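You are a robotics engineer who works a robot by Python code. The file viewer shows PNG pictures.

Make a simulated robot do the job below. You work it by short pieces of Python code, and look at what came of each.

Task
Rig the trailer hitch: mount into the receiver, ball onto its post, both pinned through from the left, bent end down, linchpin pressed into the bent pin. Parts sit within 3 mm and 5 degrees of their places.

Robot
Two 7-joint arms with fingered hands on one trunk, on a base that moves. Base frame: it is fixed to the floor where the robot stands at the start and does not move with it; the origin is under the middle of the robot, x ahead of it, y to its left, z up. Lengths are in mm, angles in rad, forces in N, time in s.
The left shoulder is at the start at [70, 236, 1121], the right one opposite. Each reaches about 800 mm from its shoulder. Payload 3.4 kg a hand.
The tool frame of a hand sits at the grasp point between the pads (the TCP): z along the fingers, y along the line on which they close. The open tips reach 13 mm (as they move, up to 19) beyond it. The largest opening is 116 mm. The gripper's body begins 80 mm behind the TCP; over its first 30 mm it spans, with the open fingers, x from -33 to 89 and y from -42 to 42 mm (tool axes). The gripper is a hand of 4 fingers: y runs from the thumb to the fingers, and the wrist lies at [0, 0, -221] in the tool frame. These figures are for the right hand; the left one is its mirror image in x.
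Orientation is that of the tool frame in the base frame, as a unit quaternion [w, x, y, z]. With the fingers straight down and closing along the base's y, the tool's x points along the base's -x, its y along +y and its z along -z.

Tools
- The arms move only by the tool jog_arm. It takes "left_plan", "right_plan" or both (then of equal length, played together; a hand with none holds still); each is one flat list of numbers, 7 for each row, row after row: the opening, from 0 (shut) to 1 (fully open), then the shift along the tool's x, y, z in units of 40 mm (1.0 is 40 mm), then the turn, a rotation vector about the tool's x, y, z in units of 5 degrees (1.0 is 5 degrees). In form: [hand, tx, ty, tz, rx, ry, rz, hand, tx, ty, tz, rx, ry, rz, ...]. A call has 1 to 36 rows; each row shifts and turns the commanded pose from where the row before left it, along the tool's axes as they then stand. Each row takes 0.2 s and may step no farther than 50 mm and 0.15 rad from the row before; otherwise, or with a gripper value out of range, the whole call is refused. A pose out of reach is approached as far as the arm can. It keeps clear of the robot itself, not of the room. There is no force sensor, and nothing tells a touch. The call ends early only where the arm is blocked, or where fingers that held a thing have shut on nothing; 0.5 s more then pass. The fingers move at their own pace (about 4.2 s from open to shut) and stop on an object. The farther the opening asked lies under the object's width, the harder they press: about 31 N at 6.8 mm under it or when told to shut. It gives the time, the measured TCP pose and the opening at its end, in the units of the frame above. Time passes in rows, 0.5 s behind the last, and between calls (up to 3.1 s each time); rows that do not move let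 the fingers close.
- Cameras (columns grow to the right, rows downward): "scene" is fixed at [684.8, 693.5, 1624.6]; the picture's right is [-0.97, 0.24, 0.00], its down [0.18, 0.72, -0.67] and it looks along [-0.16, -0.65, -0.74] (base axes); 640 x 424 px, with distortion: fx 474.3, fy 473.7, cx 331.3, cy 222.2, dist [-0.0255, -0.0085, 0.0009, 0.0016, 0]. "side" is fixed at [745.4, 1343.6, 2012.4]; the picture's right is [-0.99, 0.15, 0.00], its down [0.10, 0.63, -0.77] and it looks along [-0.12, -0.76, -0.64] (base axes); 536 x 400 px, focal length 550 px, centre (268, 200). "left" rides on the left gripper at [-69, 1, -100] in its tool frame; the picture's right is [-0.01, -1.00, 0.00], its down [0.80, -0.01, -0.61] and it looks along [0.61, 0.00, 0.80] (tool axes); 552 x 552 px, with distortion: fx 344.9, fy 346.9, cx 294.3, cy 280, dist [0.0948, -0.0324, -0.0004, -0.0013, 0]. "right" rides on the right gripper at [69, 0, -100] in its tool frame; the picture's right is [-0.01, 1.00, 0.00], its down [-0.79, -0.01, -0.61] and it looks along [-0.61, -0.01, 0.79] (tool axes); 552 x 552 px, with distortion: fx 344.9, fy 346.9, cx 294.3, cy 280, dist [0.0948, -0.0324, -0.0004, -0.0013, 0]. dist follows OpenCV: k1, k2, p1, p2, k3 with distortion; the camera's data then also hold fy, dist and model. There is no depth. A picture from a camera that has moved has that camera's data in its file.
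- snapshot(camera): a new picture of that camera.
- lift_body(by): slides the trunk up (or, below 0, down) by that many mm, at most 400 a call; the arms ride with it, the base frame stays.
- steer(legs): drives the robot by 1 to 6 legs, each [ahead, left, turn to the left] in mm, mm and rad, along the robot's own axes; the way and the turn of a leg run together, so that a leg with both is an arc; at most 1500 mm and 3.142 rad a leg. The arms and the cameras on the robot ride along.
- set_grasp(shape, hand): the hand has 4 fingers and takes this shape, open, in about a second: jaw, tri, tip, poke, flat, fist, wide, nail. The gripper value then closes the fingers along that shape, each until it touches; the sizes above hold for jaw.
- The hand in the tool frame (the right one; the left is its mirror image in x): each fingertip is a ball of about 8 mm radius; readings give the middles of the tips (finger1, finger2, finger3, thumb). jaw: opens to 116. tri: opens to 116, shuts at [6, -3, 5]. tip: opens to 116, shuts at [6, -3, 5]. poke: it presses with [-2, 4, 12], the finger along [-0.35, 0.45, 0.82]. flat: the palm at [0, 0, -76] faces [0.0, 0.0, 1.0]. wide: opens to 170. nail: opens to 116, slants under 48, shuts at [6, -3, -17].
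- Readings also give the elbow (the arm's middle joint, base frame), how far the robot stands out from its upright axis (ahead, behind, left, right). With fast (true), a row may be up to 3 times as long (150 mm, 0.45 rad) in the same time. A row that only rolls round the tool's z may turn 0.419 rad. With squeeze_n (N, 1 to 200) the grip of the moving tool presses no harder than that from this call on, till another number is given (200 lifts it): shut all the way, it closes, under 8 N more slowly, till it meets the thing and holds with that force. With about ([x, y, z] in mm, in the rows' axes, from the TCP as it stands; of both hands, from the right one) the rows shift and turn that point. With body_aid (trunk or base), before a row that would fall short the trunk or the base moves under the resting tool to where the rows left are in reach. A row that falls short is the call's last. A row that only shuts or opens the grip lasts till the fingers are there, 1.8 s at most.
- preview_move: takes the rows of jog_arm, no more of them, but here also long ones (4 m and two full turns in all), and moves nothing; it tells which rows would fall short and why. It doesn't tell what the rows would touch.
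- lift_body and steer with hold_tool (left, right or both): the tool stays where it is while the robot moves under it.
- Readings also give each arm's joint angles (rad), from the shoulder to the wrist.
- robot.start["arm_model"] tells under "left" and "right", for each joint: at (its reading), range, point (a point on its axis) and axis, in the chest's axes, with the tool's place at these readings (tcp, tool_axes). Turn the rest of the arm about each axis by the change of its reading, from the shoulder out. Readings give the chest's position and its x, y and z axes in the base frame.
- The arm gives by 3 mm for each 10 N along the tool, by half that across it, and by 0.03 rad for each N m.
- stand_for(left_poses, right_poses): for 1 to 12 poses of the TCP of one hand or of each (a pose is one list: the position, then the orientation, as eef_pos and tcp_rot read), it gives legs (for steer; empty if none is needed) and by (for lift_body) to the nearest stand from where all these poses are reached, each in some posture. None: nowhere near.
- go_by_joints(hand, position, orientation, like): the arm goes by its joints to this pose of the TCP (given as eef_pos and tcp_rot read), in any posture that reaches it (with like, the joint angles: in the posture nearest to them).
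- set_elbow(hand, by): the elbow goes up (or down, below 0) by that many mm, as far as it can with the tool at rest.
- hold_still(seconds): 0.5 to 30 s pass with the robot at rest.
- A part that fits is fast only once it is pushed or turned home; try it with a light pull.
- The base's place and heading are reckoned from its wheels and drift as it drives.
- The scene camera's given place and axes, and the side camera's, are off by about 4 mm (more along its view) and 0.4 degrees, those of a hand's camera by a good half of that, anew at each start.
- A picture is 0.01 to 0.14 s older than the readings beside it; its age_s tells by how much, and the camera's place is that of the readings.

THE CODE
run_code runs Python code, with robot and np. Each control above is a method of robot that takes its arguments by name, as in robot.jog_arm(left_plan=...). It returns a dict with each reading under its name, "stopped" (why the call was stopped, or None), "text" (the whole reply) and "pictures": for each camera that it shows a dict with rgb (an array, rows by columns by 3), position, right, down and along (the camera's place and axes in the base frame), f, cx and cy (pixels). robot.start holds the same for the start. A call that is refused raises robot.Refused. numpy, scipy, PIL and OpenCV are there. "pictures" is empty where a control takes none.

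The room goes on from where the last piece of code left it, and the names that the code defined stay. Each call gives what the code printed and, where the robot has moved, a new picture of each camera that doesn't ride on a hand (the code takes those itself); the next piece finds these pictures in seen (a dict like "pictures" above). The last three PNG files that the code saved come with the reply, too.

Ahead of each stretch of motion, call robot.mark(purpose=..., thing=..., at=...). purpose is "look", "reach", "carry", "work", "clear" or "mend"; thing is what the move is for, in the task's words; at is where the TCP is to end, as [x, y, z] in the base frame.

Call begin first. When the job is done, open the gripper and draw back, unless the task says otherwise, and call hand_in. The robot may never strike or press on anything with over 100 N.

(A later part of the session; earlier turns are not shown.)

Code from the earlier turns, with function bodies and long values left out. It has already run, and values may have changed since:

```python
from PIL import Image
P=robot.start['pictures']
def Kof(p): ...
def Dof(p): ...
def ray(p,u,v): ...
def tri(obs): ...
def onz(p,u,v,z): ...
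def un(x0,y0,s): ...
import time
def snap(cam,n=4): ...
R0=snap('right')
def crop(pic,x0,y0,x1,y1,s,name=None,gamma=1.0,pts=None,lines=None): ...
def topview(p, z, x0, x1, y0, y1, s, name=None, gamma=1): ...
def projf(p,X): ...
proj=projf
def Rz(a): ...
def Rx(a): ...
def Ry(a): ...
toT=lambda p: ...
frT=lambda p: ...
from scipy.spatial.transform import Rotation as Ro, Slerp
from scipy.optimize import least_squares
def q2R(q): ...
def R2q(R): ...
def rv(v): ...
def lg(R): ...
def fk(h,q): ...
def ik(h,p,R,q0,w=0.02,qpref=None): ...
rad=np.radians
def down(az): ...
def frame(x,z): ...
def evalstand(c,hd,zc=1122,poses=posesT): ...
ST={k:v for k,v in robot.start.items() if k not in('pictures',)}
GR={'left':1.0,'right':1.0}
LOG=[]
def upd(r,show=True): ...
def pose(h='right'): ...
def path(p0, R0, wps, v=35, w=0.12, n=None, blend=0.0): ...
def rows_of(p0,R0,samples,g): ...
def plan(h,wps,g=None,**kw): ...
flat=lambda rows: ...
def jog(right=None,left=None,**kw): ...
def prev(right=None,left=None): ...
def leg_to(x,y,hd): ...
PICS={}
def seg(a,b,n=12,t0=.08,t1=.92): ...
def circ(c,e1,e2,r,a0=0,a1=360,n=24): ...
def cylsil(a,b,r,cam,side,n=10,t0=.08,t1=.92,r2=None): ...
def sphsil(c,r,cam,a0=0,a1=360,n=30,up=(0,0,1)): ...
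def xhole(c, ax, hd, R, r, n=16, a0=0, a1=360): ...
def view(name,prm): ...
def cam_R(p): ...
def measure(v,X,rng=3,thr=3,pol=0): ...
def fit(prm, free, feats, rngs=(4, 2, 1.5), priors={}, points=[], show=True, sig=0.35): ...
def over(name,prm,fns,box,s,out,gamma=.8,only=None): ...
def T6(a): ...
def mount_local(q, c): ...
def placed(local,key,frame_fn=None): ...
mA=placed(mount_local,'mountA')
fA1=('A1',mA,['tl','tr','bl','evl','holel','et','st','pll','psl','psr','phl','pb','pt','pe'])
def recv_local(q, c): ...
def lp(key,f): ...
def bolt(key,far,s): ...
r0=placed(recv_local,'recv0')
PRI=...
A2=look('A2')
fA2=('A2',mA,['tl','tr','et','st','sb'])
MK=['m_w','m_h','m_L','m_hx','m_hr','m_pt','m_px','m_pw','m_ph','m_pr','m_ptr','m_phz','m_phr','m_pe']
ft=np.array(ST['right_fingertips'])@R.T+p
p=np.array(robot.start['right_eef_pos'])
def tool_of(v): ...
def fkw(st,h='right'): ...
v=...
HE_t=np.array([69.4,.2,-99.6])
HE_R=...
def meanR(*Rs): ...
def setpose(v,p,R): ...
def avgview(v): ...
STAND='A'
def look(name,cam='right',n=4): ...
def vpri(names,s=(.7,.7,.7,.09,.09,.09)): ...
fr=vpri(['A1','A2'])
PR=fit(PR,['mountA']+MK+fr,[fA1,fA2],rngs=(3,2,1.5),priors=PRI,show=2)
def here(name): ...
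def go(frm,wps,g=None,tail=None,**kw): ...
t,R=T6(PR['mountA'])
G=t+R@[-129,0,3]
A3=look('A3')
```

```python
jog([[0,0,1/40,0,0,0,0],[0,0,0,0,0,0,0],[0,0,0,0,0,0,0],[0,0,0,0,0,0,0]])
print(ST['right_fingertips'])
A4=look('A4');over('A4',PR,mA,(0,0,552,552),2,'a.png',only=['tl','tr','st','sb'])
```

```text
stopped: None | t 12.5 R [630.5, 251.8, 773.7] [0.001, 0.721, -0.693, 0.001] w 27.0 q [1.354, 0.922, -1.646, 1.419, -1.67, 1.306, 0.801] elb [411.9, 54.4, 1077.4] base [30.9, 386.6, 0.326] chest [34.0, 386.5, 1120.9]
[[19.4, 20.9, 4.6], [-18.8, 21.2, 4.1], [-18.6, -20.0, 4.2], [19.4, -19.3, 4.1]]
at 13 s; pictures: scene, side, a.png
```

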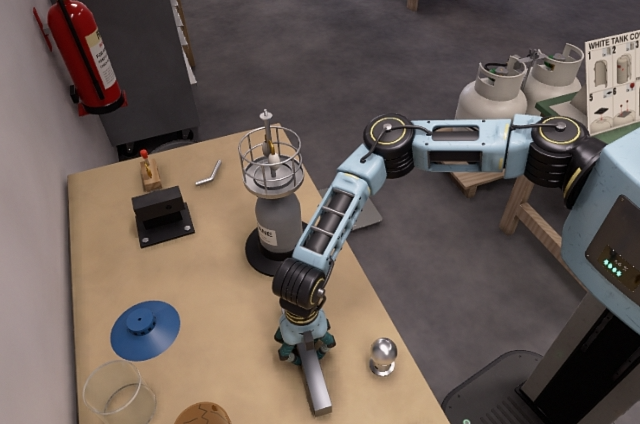

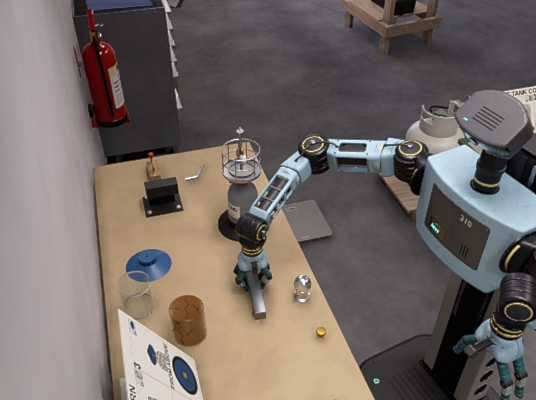

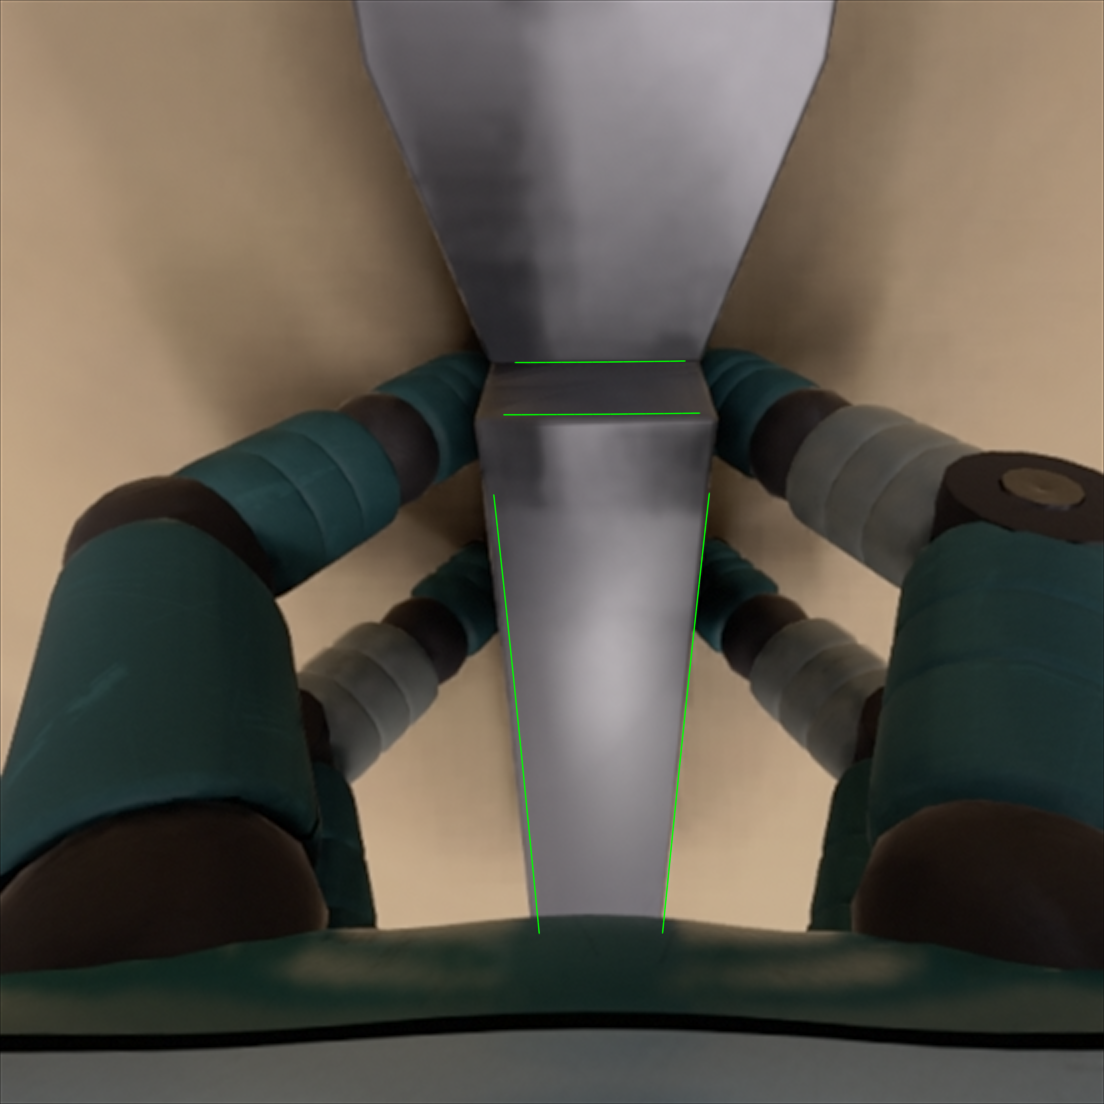

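```python
O=np.array([834.1,-181.9,0]);th=rad(8.55)
robot.mark(purpose='carry',thing='mount',at=[float(x) for x in frT([-33,0,835])])
p,R=tool_of(A4)
go((p,R),[(p+[0,0,35],R)],v=12)
print(ST['right_fingertips'])
A5=look('A5');crop(A5,0,0,552,552,2,'a.png',.8)
d=np.dstack([A4['f32'].mean(2),A5['f32'].mean(2),A5['f32'].mean(2)]);crop(d,140,0,460,500,2.2,'b.png',.8)
```

```text
stopped: None | t 14.5 R [629.5, 252.0, 809.5] [0.002, 0.72, -0.694, 0.003] w 27.0 q [1.412, 0.953, -1.616, 1.48, -1.656, 1.389, 0.824] elb [408.9, 42.7, 1089.8] base [30.9, 386.6, 0.326] chest [35.4, 385.3, 1120.8]
[[19.2, 21.9, 4.2], [-18.8, 21.2, 4.1], [-18.6, -20.0, 4.2], [19.4, -19.3, 4.1]]
at 14 s; pictures: scene, side, a.png, b.png
```

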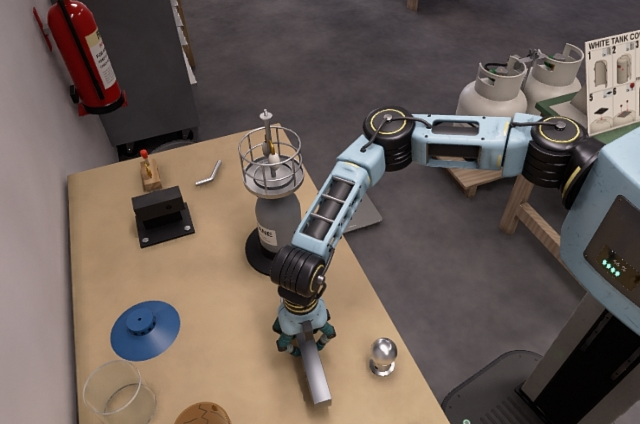

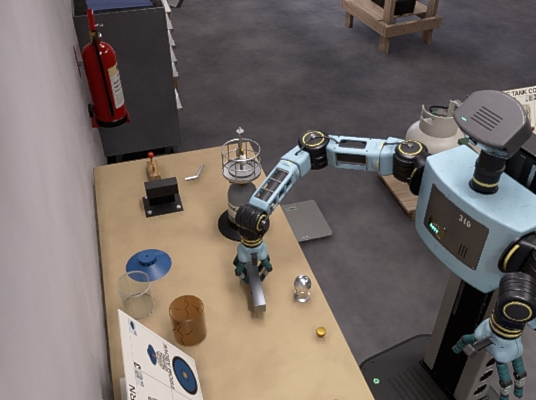

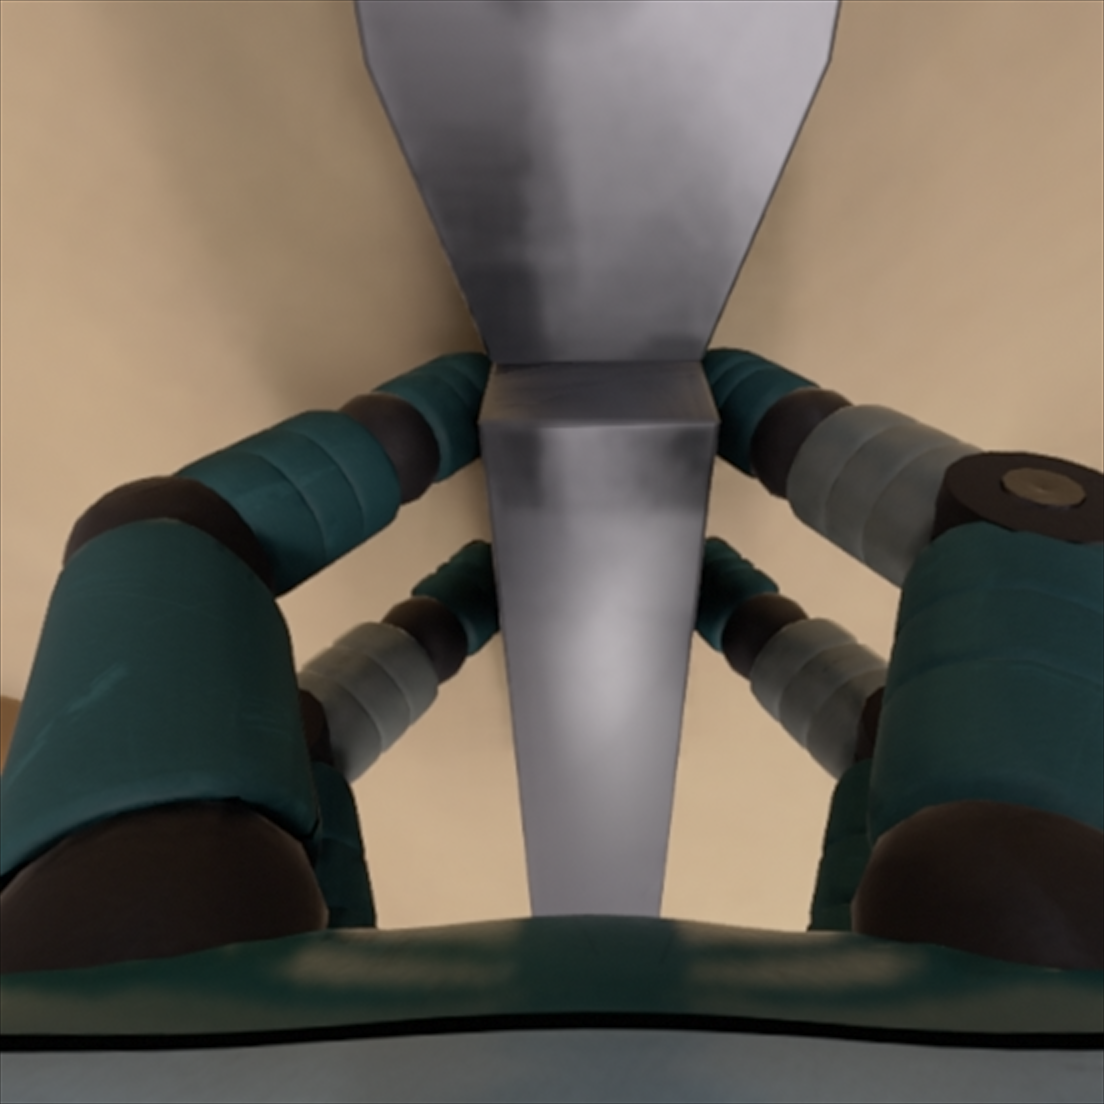

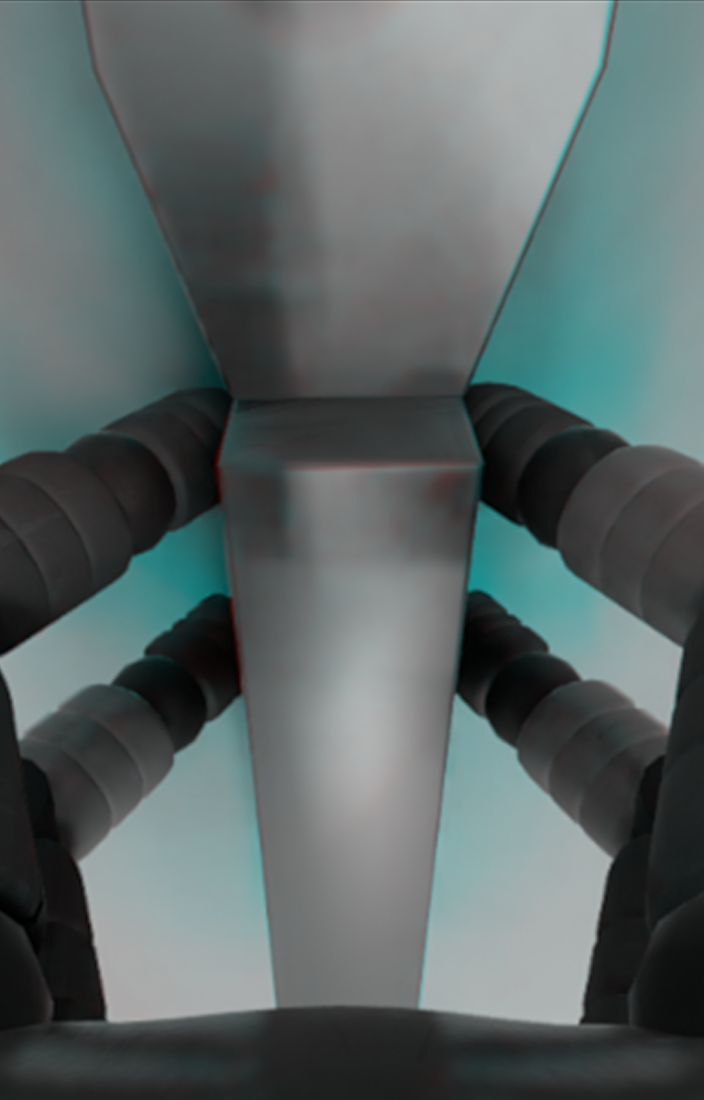

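```python
SA5=look('SA5','scene',4)
p,R=tool_of(A5);print(toT(p),toT([30.9,386.6,0]),toT([624,-20,0]))
wps=[(p+[-15,-8,85],R),(frT([-362,400,915]),R)]
rows=rows_of(p,R,path(p,R,wps,v=28,blend=1.5),0);prev(rows);jog(rows)
print(ST['stands out'])
```

```text
[-138.6  459.2  809.6] [-709.8  681.6    0. ] [-183.7  191.3    0. ]
every row is in reach
right fingertips at the last pose, as now bent (base frame): [[396.0, 139.0, 910.0], [395.0, 177.0, 910.0], [436.0, 179.0, 910.0], [437.0, 141.0, 910.0]]
stopped: None | t 17.6 R [416.5, 158.7, 913.5] [0.001, 0.721, -0.693, 0.002] w 26.9 q [1.59, 1.78, -1.522, 2.485, -1.525, 1.616, 0.991] elb [234.4, -85.1, 1121.0] base [30.9, 386.6, 0.326] chest [35.4, 384.0, 1120.7]
[397.0, 263.0, 573.0, 576.0]
at 18 s; pictures: scene, side
```

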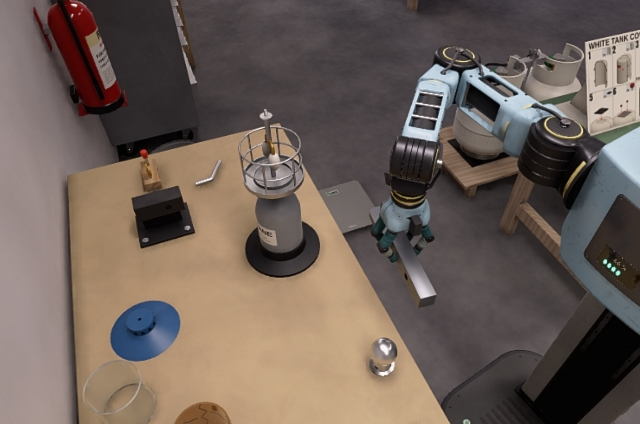

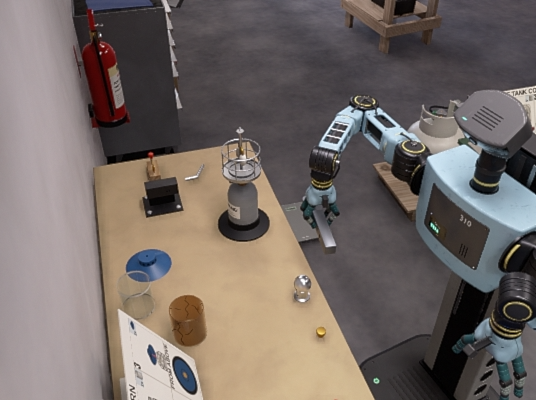

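```python
def legs_via(pts,hd=None):
    bx,by,bh=ST['robot x, y, heading'];L=[];cur=np.array([bx,by])
    for p in pts:
        d=Rz(-bh)[:2,:2]@(np.array(p[:2])-cur);L.append([float(d[0]),float(d[1]),0.]);cur=np.array(p[:2])
    return L
L=legs_via([frT([-710,360,0]),frT([-568,80,0])]);print(L)
upd(robot.steer(legs=L));STAND='B';PR['od_B']=np.zeros(3)
B1=look('B1');SB1=look('SB1','scene');crop(B1,0,0,552,552,2,'a.png',.8)
```

```text
[[-56.79704209613584, -316.5405724683959, 0.0], [90.54764946104406, -300.6079226784948, 0.0]]
stopped: None | t 21.9 R [651.4, -414.8, 912.6] [-0.002, 0.722, -0.692, -0.001] w 27.2 q [1.59, 1.787, -1.522, 2.487, -1.524, 1.611, 0.988] elb [469.4, -658.8, 1121.5] base [262.8, -189.0, 0.334] chest [267.6, -190.9, 1120.7]
at 22 s; pictures: scene, side, a.png
```

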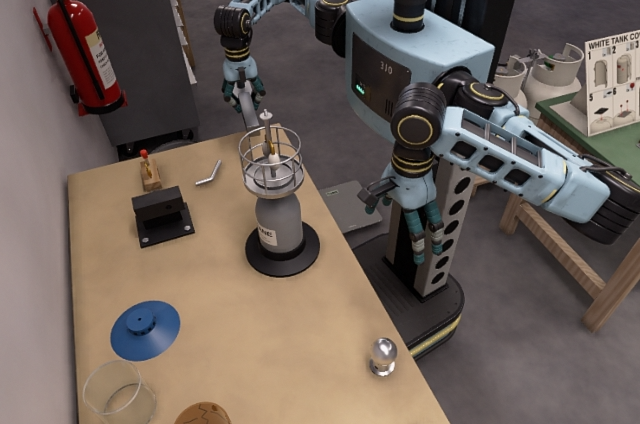

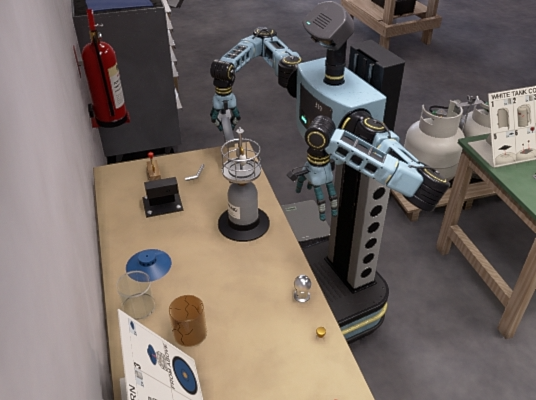

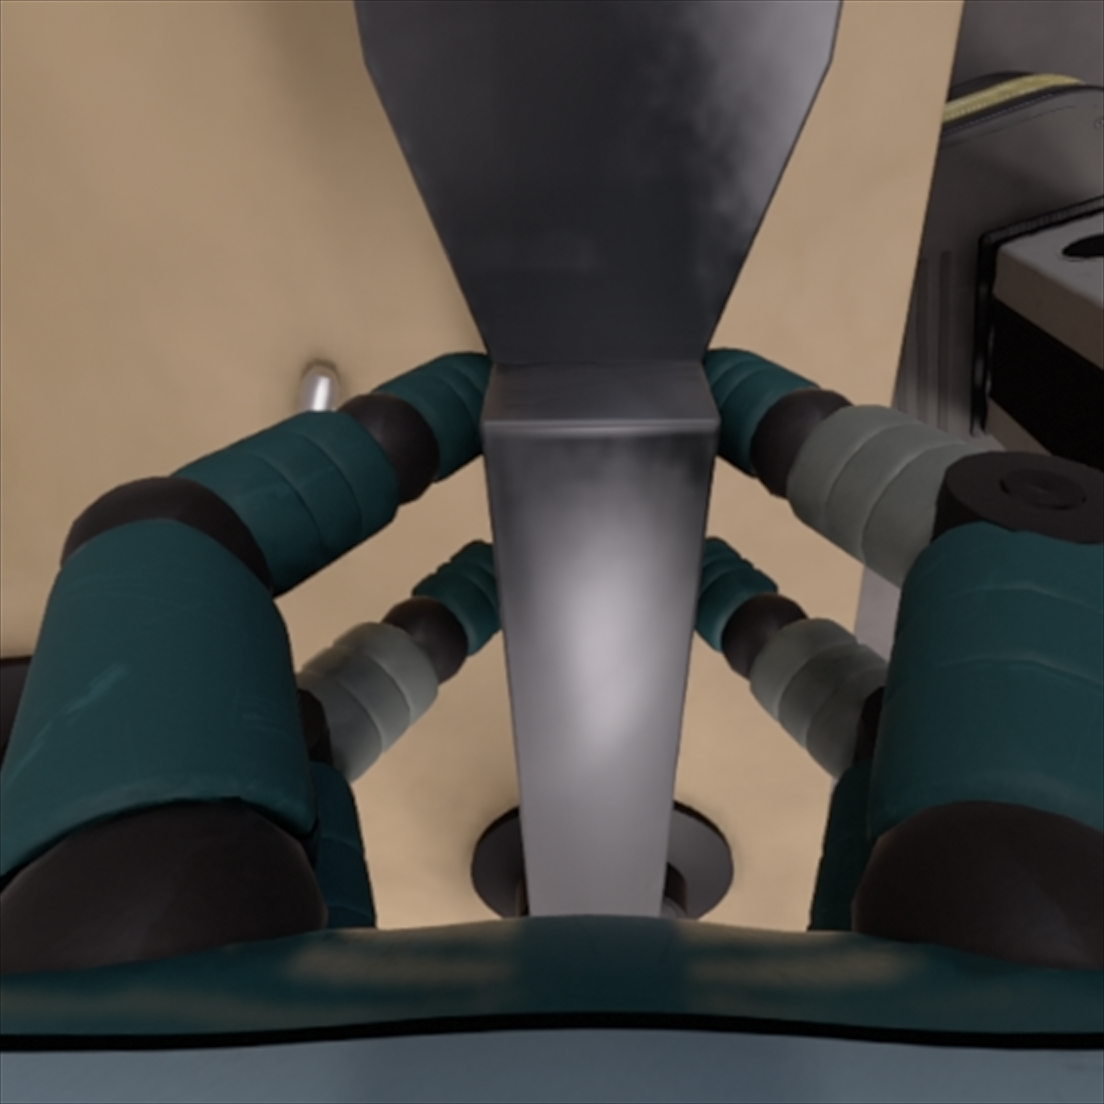

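```python
import inspect
_measure=measure
def fit(prm,free,feats,rngs=(4,2,1.5),priors=None,points=[],show=True,sig=.35):
    priors=PRI if priors is None else priors
    prm=dict(prm);free=list(dict.fromkeys(free));sz=[np.size(prm[k]) for k in free]
    def unpack(x):
        q=dict(prm);i=0
        for k,n in zip(free,sz): q[k]=x[i:i+n].copy() if n>1 else float(x[i]);i+=n
        return q
    x=np.concatenate([np.atleast_1d(np.array(prm[k],float)) for k in free])
    names=set([f[0] for f in feats]+[f[0] for f in points])
    bare=lambda c:c.rstrip('+-');pol=lambda c:1 if c[-1]=='+' else -1 if c[-1]=='-' else 0
    for rng in rngs:
        q=unpack(x);M=[]
        for f in feats:
            nm,fn,cs=f[:3]
            v=view(nm,q);cv=fn(q,v['position']);m=[measure(v,cv[bare(c)],rng,thr=f[4] if len(f)>4 else 3,pol=pol(c)) for c in cs]
            e=[np.concatenate([a[j] for a in m]) for j in range(3)]+[np.concatenate([[c]*len(cv[bare(c)]) for c in cs])]
            if len(f)>3 and f[3] is not None:
                ij=np.clip(e[0].round().astype(int),0,np.array(f[3].shape[::-1])-1);e[2]&=f[3][ij[:,1],ij[:,0]]>0
            M.append(e)
        def res(x,parts=False):
            q=unpack(x);V={n:view(n,q) for n in names};out=[]
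            for f,(uv,nr,ok,_) in zip(feats,M):
                nm,fn,cs=f[:3]
                cv=fn(q,V[nm]['position']);e=(((proj(V[nm],np.concatenate([cv[bare(c)] for c in cs]))-uv)*nr).sum(1))[ok]/sig
                out.append(e if parts else np.sign(e)*np.sqrt(2.25*np.log1p(e*e/2.25)))
            for nm,fn,uv,s_ in points: out.append((proj(V[nm],fn(q))[0]-uv)/s_)
            for k,pp in priors.items():
                if callable(pp): out.append(np.atleast_1d(pp(q)))
                elif k in free: out.append(np.atleast_1d((np.array(q[k])-pp[0])/np.array(pp[1])))
            return out if parts else np.concatenate(out)
        def jac(x):
            r0_=res(x);return np.stack([(res(x+1e-4*e)-r0_)/1e-4 for e in np.eye(len(x))],1)
        sol=least_squares(res,x,jac=jac,method='trf',x_scale='jac',max_nfev=25,ftol=1e-5);x=sol.x
    q=unpack(x)
    try: sd=np.sqrt(np.diag(np.linalg.inv(sol.jac.T@sol.jac)))
    except Exception: sd=x*np.nan
    if show:
        i=0
        for k,n in zip(free,sz):
            if not k.startswith('v_') or show==2: print(k,np.round(q[k],2),'+-',sd[i:i+n].round(2),end='\n' if n>1 else '; ')
            i+=n
        pr=res(x,True);print()
        for f,(uv,nr,ok,lab),e in zip(feats,M,pr):
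            print(f[0],' '.join(f"{c}:{(e[lab[ok]==c]*sig).mean():.2f}/{(e[lab[ok]==c]*sig).std():.2f}({(lab[ok]==c).sum()})" if (lab[ok]==c).any() else c+':none' for c in f[2]))
        for pt,e in zip(points,pr[len(feats):]): print(pt[0],(e*pt[3]).round(2),end='; ')
    return q
def mount_near(q,c):
    w,h,L=q['m_w']/2,q['m_h']/2,q['m_L'];C={};zp=-h+q['m_pt'];pw=q['m_pw2']/2;tx=-q['m_tx']
    for s,n in((1,'l'),(-1,'r')):
        o=lambda a:a if s==1 else a[::-1]
        C['t'+n]=o(seg([-25,s*w,h],[-118,s*w,h],30,0,1))
        C['tt'+n]=o(seg([-2,s*w,h],[-L+2,s*w,h],30,0,1))
        C['tp'+n]=o(seg([-L,s*q['m_w0']/2,zp],[tx,s*pw,zp],20,.12,.95))
        C['pl'+n]=o(seg([tx-1,s*pw,zp],[tx-6.5,s*pw,zp],8))
    C['st']=seg([-L,-w,h],[-L,w,h]);C['sb']=seg([-L,-w,zp],[-L,w,zp]);C['et']=seg([0,-w,h],[0,w,h])
    return C
PR.update(m_pw2=55.5,m_tx=188,m_w0=31.6)
mnA=placed(mount_near,'mountA');vpri(['A3','A4','A5','B1'])
v=view('A3',PR);cv=mnA(PR,v['position'])
for k in('tl','tr','tpl','tpr','pll','st','sb','et'): print(k,measure(v,cv[k])[1][3].round(1),proj(v,cv[k])[3].round())
# profiles across edges
for nm in('A3','A4','B1'):
    im=PICS[nm]['f32'];print(nm,im[380,250:265].mean(1).round(),im[380,332:347].mean(1).round(),im[100,203:218].mean(1).round())
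crop(A3,225,160,375,230,7,'a.png',.7);crop(B1,225,160,375,230,7,'b.png',.7)
```

```text
tl [1.  0.1] [332. 440.]
tr [-1.   0.1] [255. 330.]
tpl [0.9 0.4] [362. 150.]
tpr [-0.9  0.4] [200.  79.]
pll [1.  0.2] [412.  32.]
st [0. 1.] [276. 203.]
sb [0. 1.] [279. 177.]
et [0. 1.] [288. 476.]
A3 [113. 110. 107. 104.  99.  94.  91.  88.  79.  82.  88.  89.  89.  89.  90.] [117. 115. 113. 112. 109.  95.  85. 114. 123. 121. 118. 118. 119. 120. 119.] [57. 55. 53. 52. 50. 49. 48. 48. 52. 52. 47. 44. 46. 46. 45.]
A4 [109. 106. 103.  99.  96.  94.  86.  78.  78.  85.  86.  87.  86.  88.  88.] [116. 114. 112. 110. 109. 100.  84.  96. 117. 118. 114. 114. 114. 115. 116.] [50. 50. 48. 47. 45. 43. 45. 52. 52. 51. 54. 54. 52. 49. 47.]
B1 [108. 107. 107. 107. 106. 106. 106.  97.  76.  80.  92.  94.  94.  94.  96.] [ 98.  96.  94.  92.  88.  76.  83. 134. 142. 141. 141. 141. 141. 141. 141.] [103. 103. 102. 102. 102. 102. 103.  99.  70.  45.  36.  36.  36.  33.  33.]
at 22 s; pictures: a.png, b.png
```

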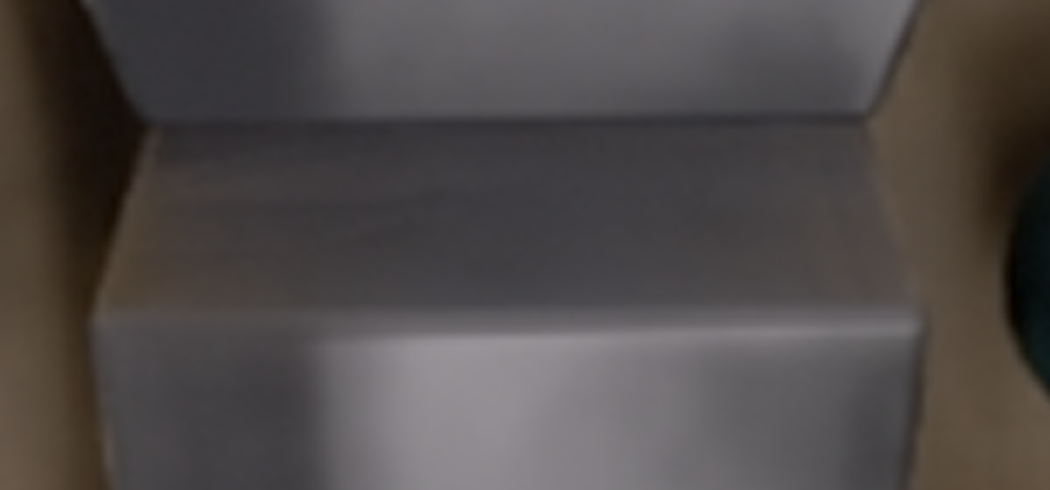

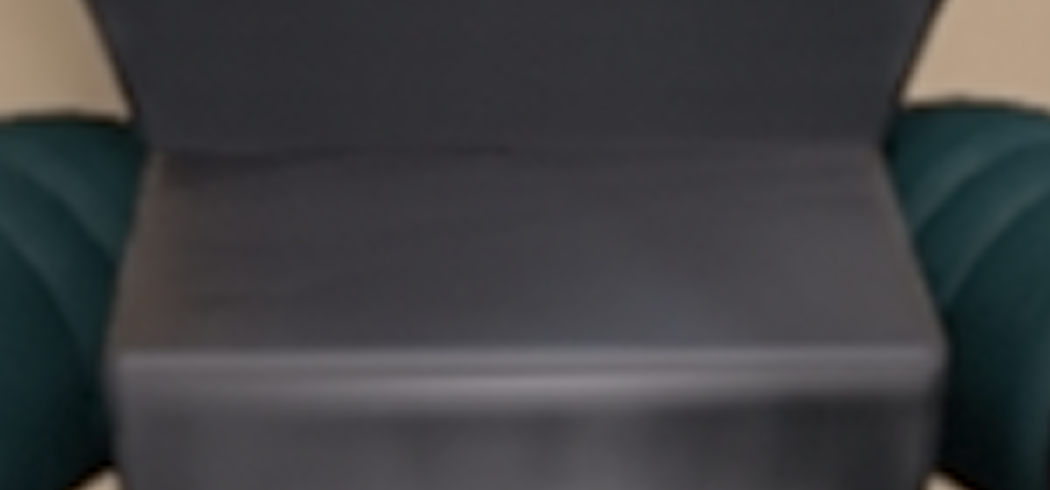

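```python
def inhand(local,key,pic): return placed(local,key,lambda q:tool_raw(pic,q))
def tool_raw(pic,q):
    q2=dict(q);q2['cam_right']=np.zeros(6);return tool_of(view(pic,q2))
def here(name): return tool_raw(name,PR)
FL=Ry(np.pi)   # hand frame: x ahead (tool -x), z up (tool -z)
def inhand(local,key,pic):
    def ff(q):
        p,R=tool_raw(pic,q);return p,R@FL
    return placed(local,key,ff)
def to6(t,R): return np.r_[t,Ro.from_matrix(R).as_euler('xyz',degrees=True)]
nearE=['tl+','tr+','tpl+','tpr+','pll+','plr+']
fA2=('A2',mnA,['ttl+','ttr+','et+','sb-','tpl+','tpr+','pll+','plr+'])
fA3=('A3',mnA,nearE+['sb-'])
t=time.time()
PR=fit(PR,['mountA']+MK+['m_pw2','m_tx','m_w0','v_A1','v_A2','v_A3'],[fA1,fA2,fA3],rngs=(3,1.5),show=2);print(time.time()-t)
p,R=here('A4');t_,R_=T6(PR['mountA']);h0=to6((R@FL).T@(t_-p),(R@FL).T@R_);print(h0)
for n in('A4','A5','B1'):
    PR['h'+n]=h0.copy()
    PR=fit(PR,['h'+n],[(n,inhand(mount_near,'h'+n,n),nearE+(['sb-'] if n!='B1' else []))],rngs=(4,2,1.5));h0=PR['h'+n]
```

```text
mountA [623.44 378.41 773.26   0.     0.    92.1 ] +- [0.48 0.76 0.76 0.02 0.02 0.06]
m_w 32.15 +- [0.13]; m_h 30.85 +- [0.21]; m_L 155.82 +- [0.53]; m_hx 60.43 +- [0.26]; m_hr 6.35 +- [0.11]; m_pt 13.06 +- [0.34]; m_px 217.14 +- [0.7]; m_pw 55.79 +- [0.42]; m_ph 36.59 +- [0.3]; m_pr 11.46 +- [0.08]; m_ptr 9.2 +- [0.1]; m_phz 15.01 +- [0.27]; m_phr 4.26 +- [0.11]; m_pe 30.45 +- [0.18]; m_pw2 54.4 +- [0.25]; m_tx 190.61 +- [0.67]; m_w0 32.11 +- [0.18]; v_A1 [ 0.21 -1.21  0.81 -0.01 -0.07 -0.07] +- [0.62 0.48 0.56 0.07 0.08 0.07]
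v_A2 [ 0.25  0.79 -0.67  0.09  0.02  0.  ] +- [0.47 0.44 0.45 0.08 0.08 0.06]
v_A3 [-0.4   0.43 -0.13 -0.1  -0.03  0.02] +- [0.47 0.43 0.51 0.08 0.08 0.06]

A1 tl:0.05/0.13(24) tr:-0.12/0.10(24) bl:0.02/0.09(24) evl:0.23/0.15(8) holel:0.00/0.08(24) et:-0.12/0.09(12) st:0.12/0.47(12) pll:-0.00/0.10(10) psl:0.13/0.34(10) psr:0.09/0.10(10) phl:-0.01/0.09(16) pb:0.05/0.11(14) pt:-0.15/0.49(19) pe:0.00/0.00(8)
A2 ttl+:-0.01/0.25(30) ttr+:0.09/0.12(8) et+:0.01/0.06(12) sb-:none tpl+:0.06/0.19(12) tpr+:-0.05/0.17(9) pll+:-0.20/0.14(5) plr+:-0.06/0.23(8)
A3 tl+:-0.01/0.12(30) tr+:-0.05/0.14(28) tpl+:-0.09/0.20(18) tpr+:0.33/0.59(12) pll+:0.16/0.07(6) plr+:-0.20/0.00(1) sb-:0.01/0.28(12)
0.8109769821166992
[127.06916431   1.03736501  -0.37554438  -0.01543901  -0.16249854  -0.17238904]
hA4 [126.34   0.14   0.6    0.12  -0.23  -0.17] +- [0.05 0.1  0.17 0.23 0.06 0.04]

A4 tl+:0.01/0.14(29) tr+:-0.03/0.17(29) tpl+:-0.11/0.17(16) tpr+:0.68/0.55(12) pll+:0.23/0.08(5) plr+:-0.34/0.31(6) sb-:-0.16/0.40(12)
hA5 [126.44  -0.08  -2.23  -0.26   0.76  -0.33] +- [0.05 0.1  0.17 0.22 0.06 0.04]

A5 tl+:0.00/0.11(29) tr+:-0.01/0.12(29) tpl+:-0.01/0.09(20) tpr+:0.19/0.32(20) pll+:0.03/0.11(6) plr+:-0.12/0.09(6) sb-:-0.10/0.28(10)
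hB1 [126.3   -0.67  -2.38  -1.27   0.89  -0.58] +- [0.08 0.2  0.25 0.35 0.09 0.08]

B1 tl+:-0.01/0.10(15) tr+:0.00/0.12(15) tpl+:0.02/0.06(20) tpr+:-0.02/0.07(20) pll+:-0.05/0.05(6) plr+:0.06/0.11(6)
at 22 s; pictures: none, as the robot has not moved
```

```python
def sim(base,p,R,fns,out,box=(0,0,552,552),s=2,only=None):
    v=dict(PICS[base]);setpose(v,p,R);PICS['_sim']=v;return over('_sim',PR,fns,box,s,out,only=only)
thd=8.55
a=sim('B1',frT([-165,-50,900]),down(180+thd),r0,None,box=(250,250,470,480),s=3)
b=sim('B1',frT([-165,-50,870]),down(180+thd),r0,None,box=(250,250,470,480),s=3)
c=sim('B1',frT([-138,0,834]),down(180+thd),r0,None,box=(180,250,400,480),s=3)
d=sim('B1',frT([-31,0,834]),down(180+thd),r0,None,box=(180,250,400,480),s=3)
Image.fromarray(np.vstack([np.hstack([a,b]),np.hstack([c,d])])).save('a.png')
```

```text
at 22 s; pictures: a.png
```

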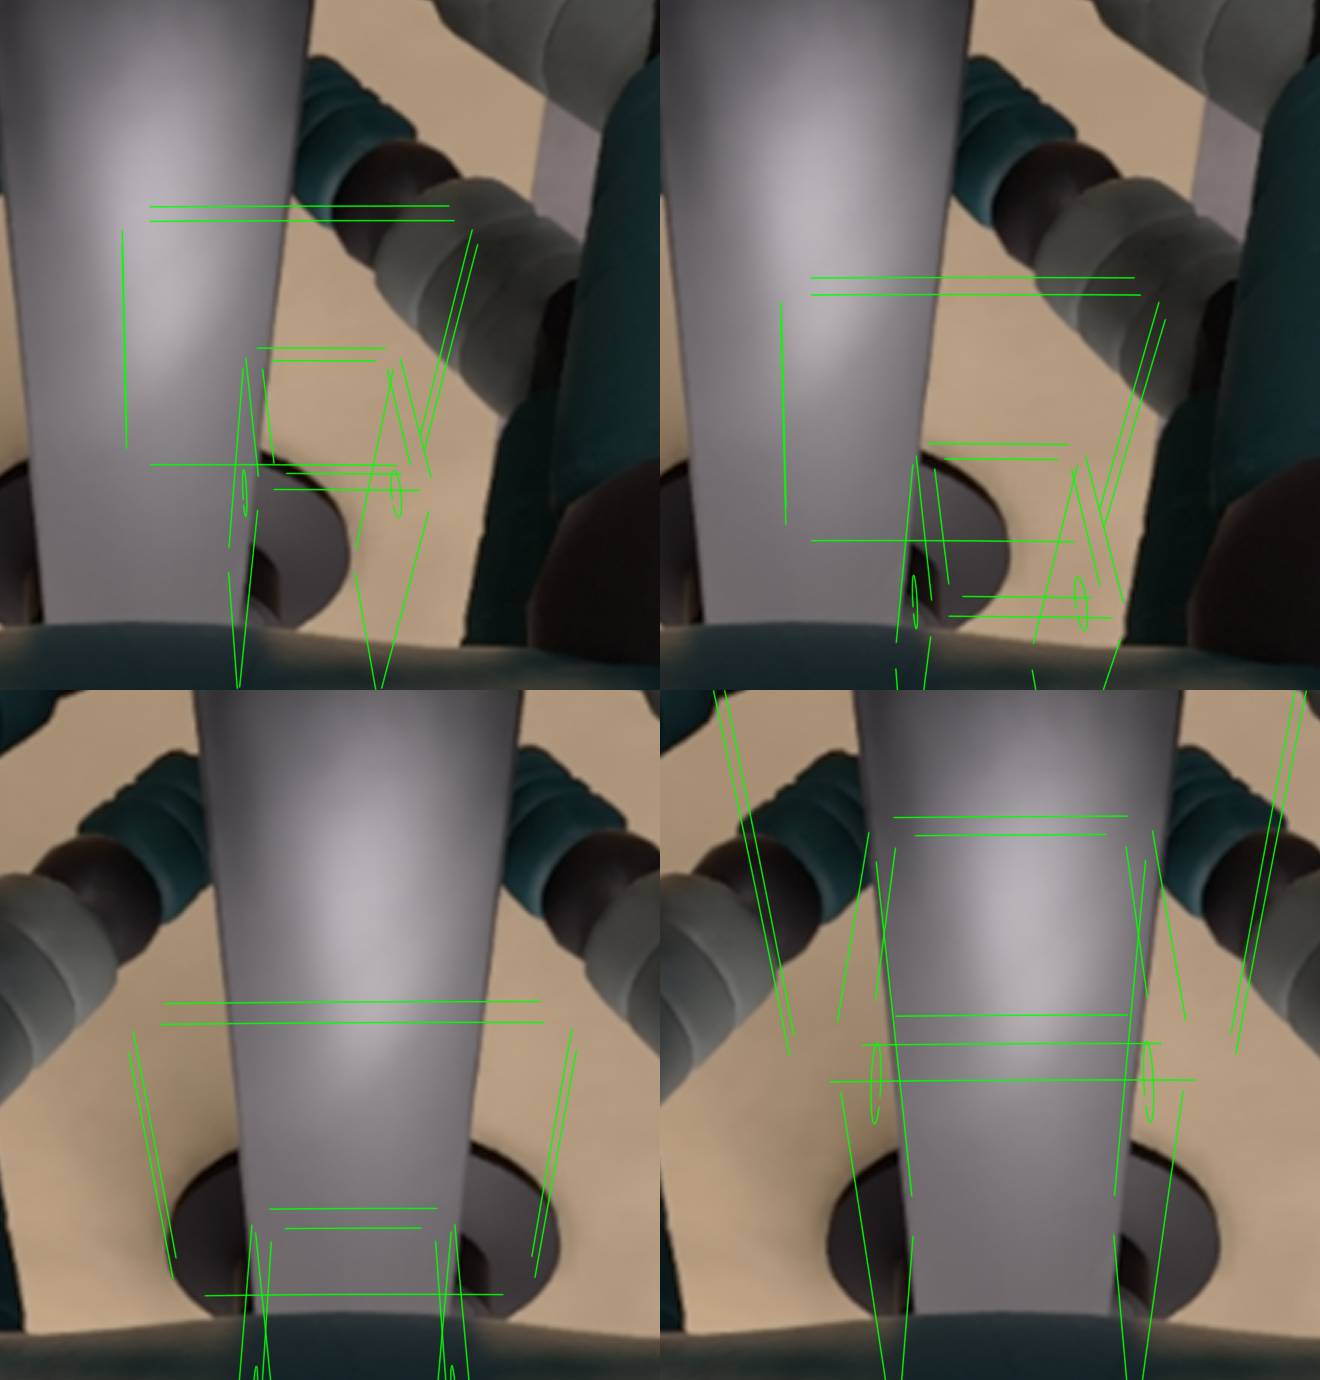

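```python
def tool_for(h6,t,R):
    # tool pose that puts the held part (pose h6 in the hand frame) at t,R
    th_,Rh=T6(h6);Rf=R@Rh.T;return np.array(t)-Rf@th_,Rf@FL.T
cur=tool_of(B1)
tgt=tool_for(PR['hB1'],frT([-25,-55,903]),Rz(th))
rows=rows_of(*cur,path(*cur,[tgt],v=25,w=.11),0);prev(rows);jog(rows);print(tgt[0])
B2=look('B2');SB2=look('SB2','scene');crop(B2,0,0,552,552,2,'a.png',.7);over('B2',PR,r0,(290,290,440,480),6,'b.png',.55)
```

```text
every row is in reach
right fingertips at the last pose, as now bent (base frame): [[670.0, -240.0, 900.0], [708.0, -235.0, 901.0], [714.0, -275.0, 900.0], [677.0, -280.0, 899.0]]
stopped: None | t 26.0 R [691.3, -257.5, 903.4] [0.007, -0.081, 0.997, 0.013] w 27.3 q [1.553, 1.108, -1.534, 2.231, -1.576, 1.566, 2.861] elb [622.8, -563.4, 1118.3] base [262.8, -189.1, 0.334] chest [267.7, -189.3, 1120.7]
[ 692.73092022 -259.3911779   903.40619793]
at 26 s; pictures: scene, side, a.png, b.png
```

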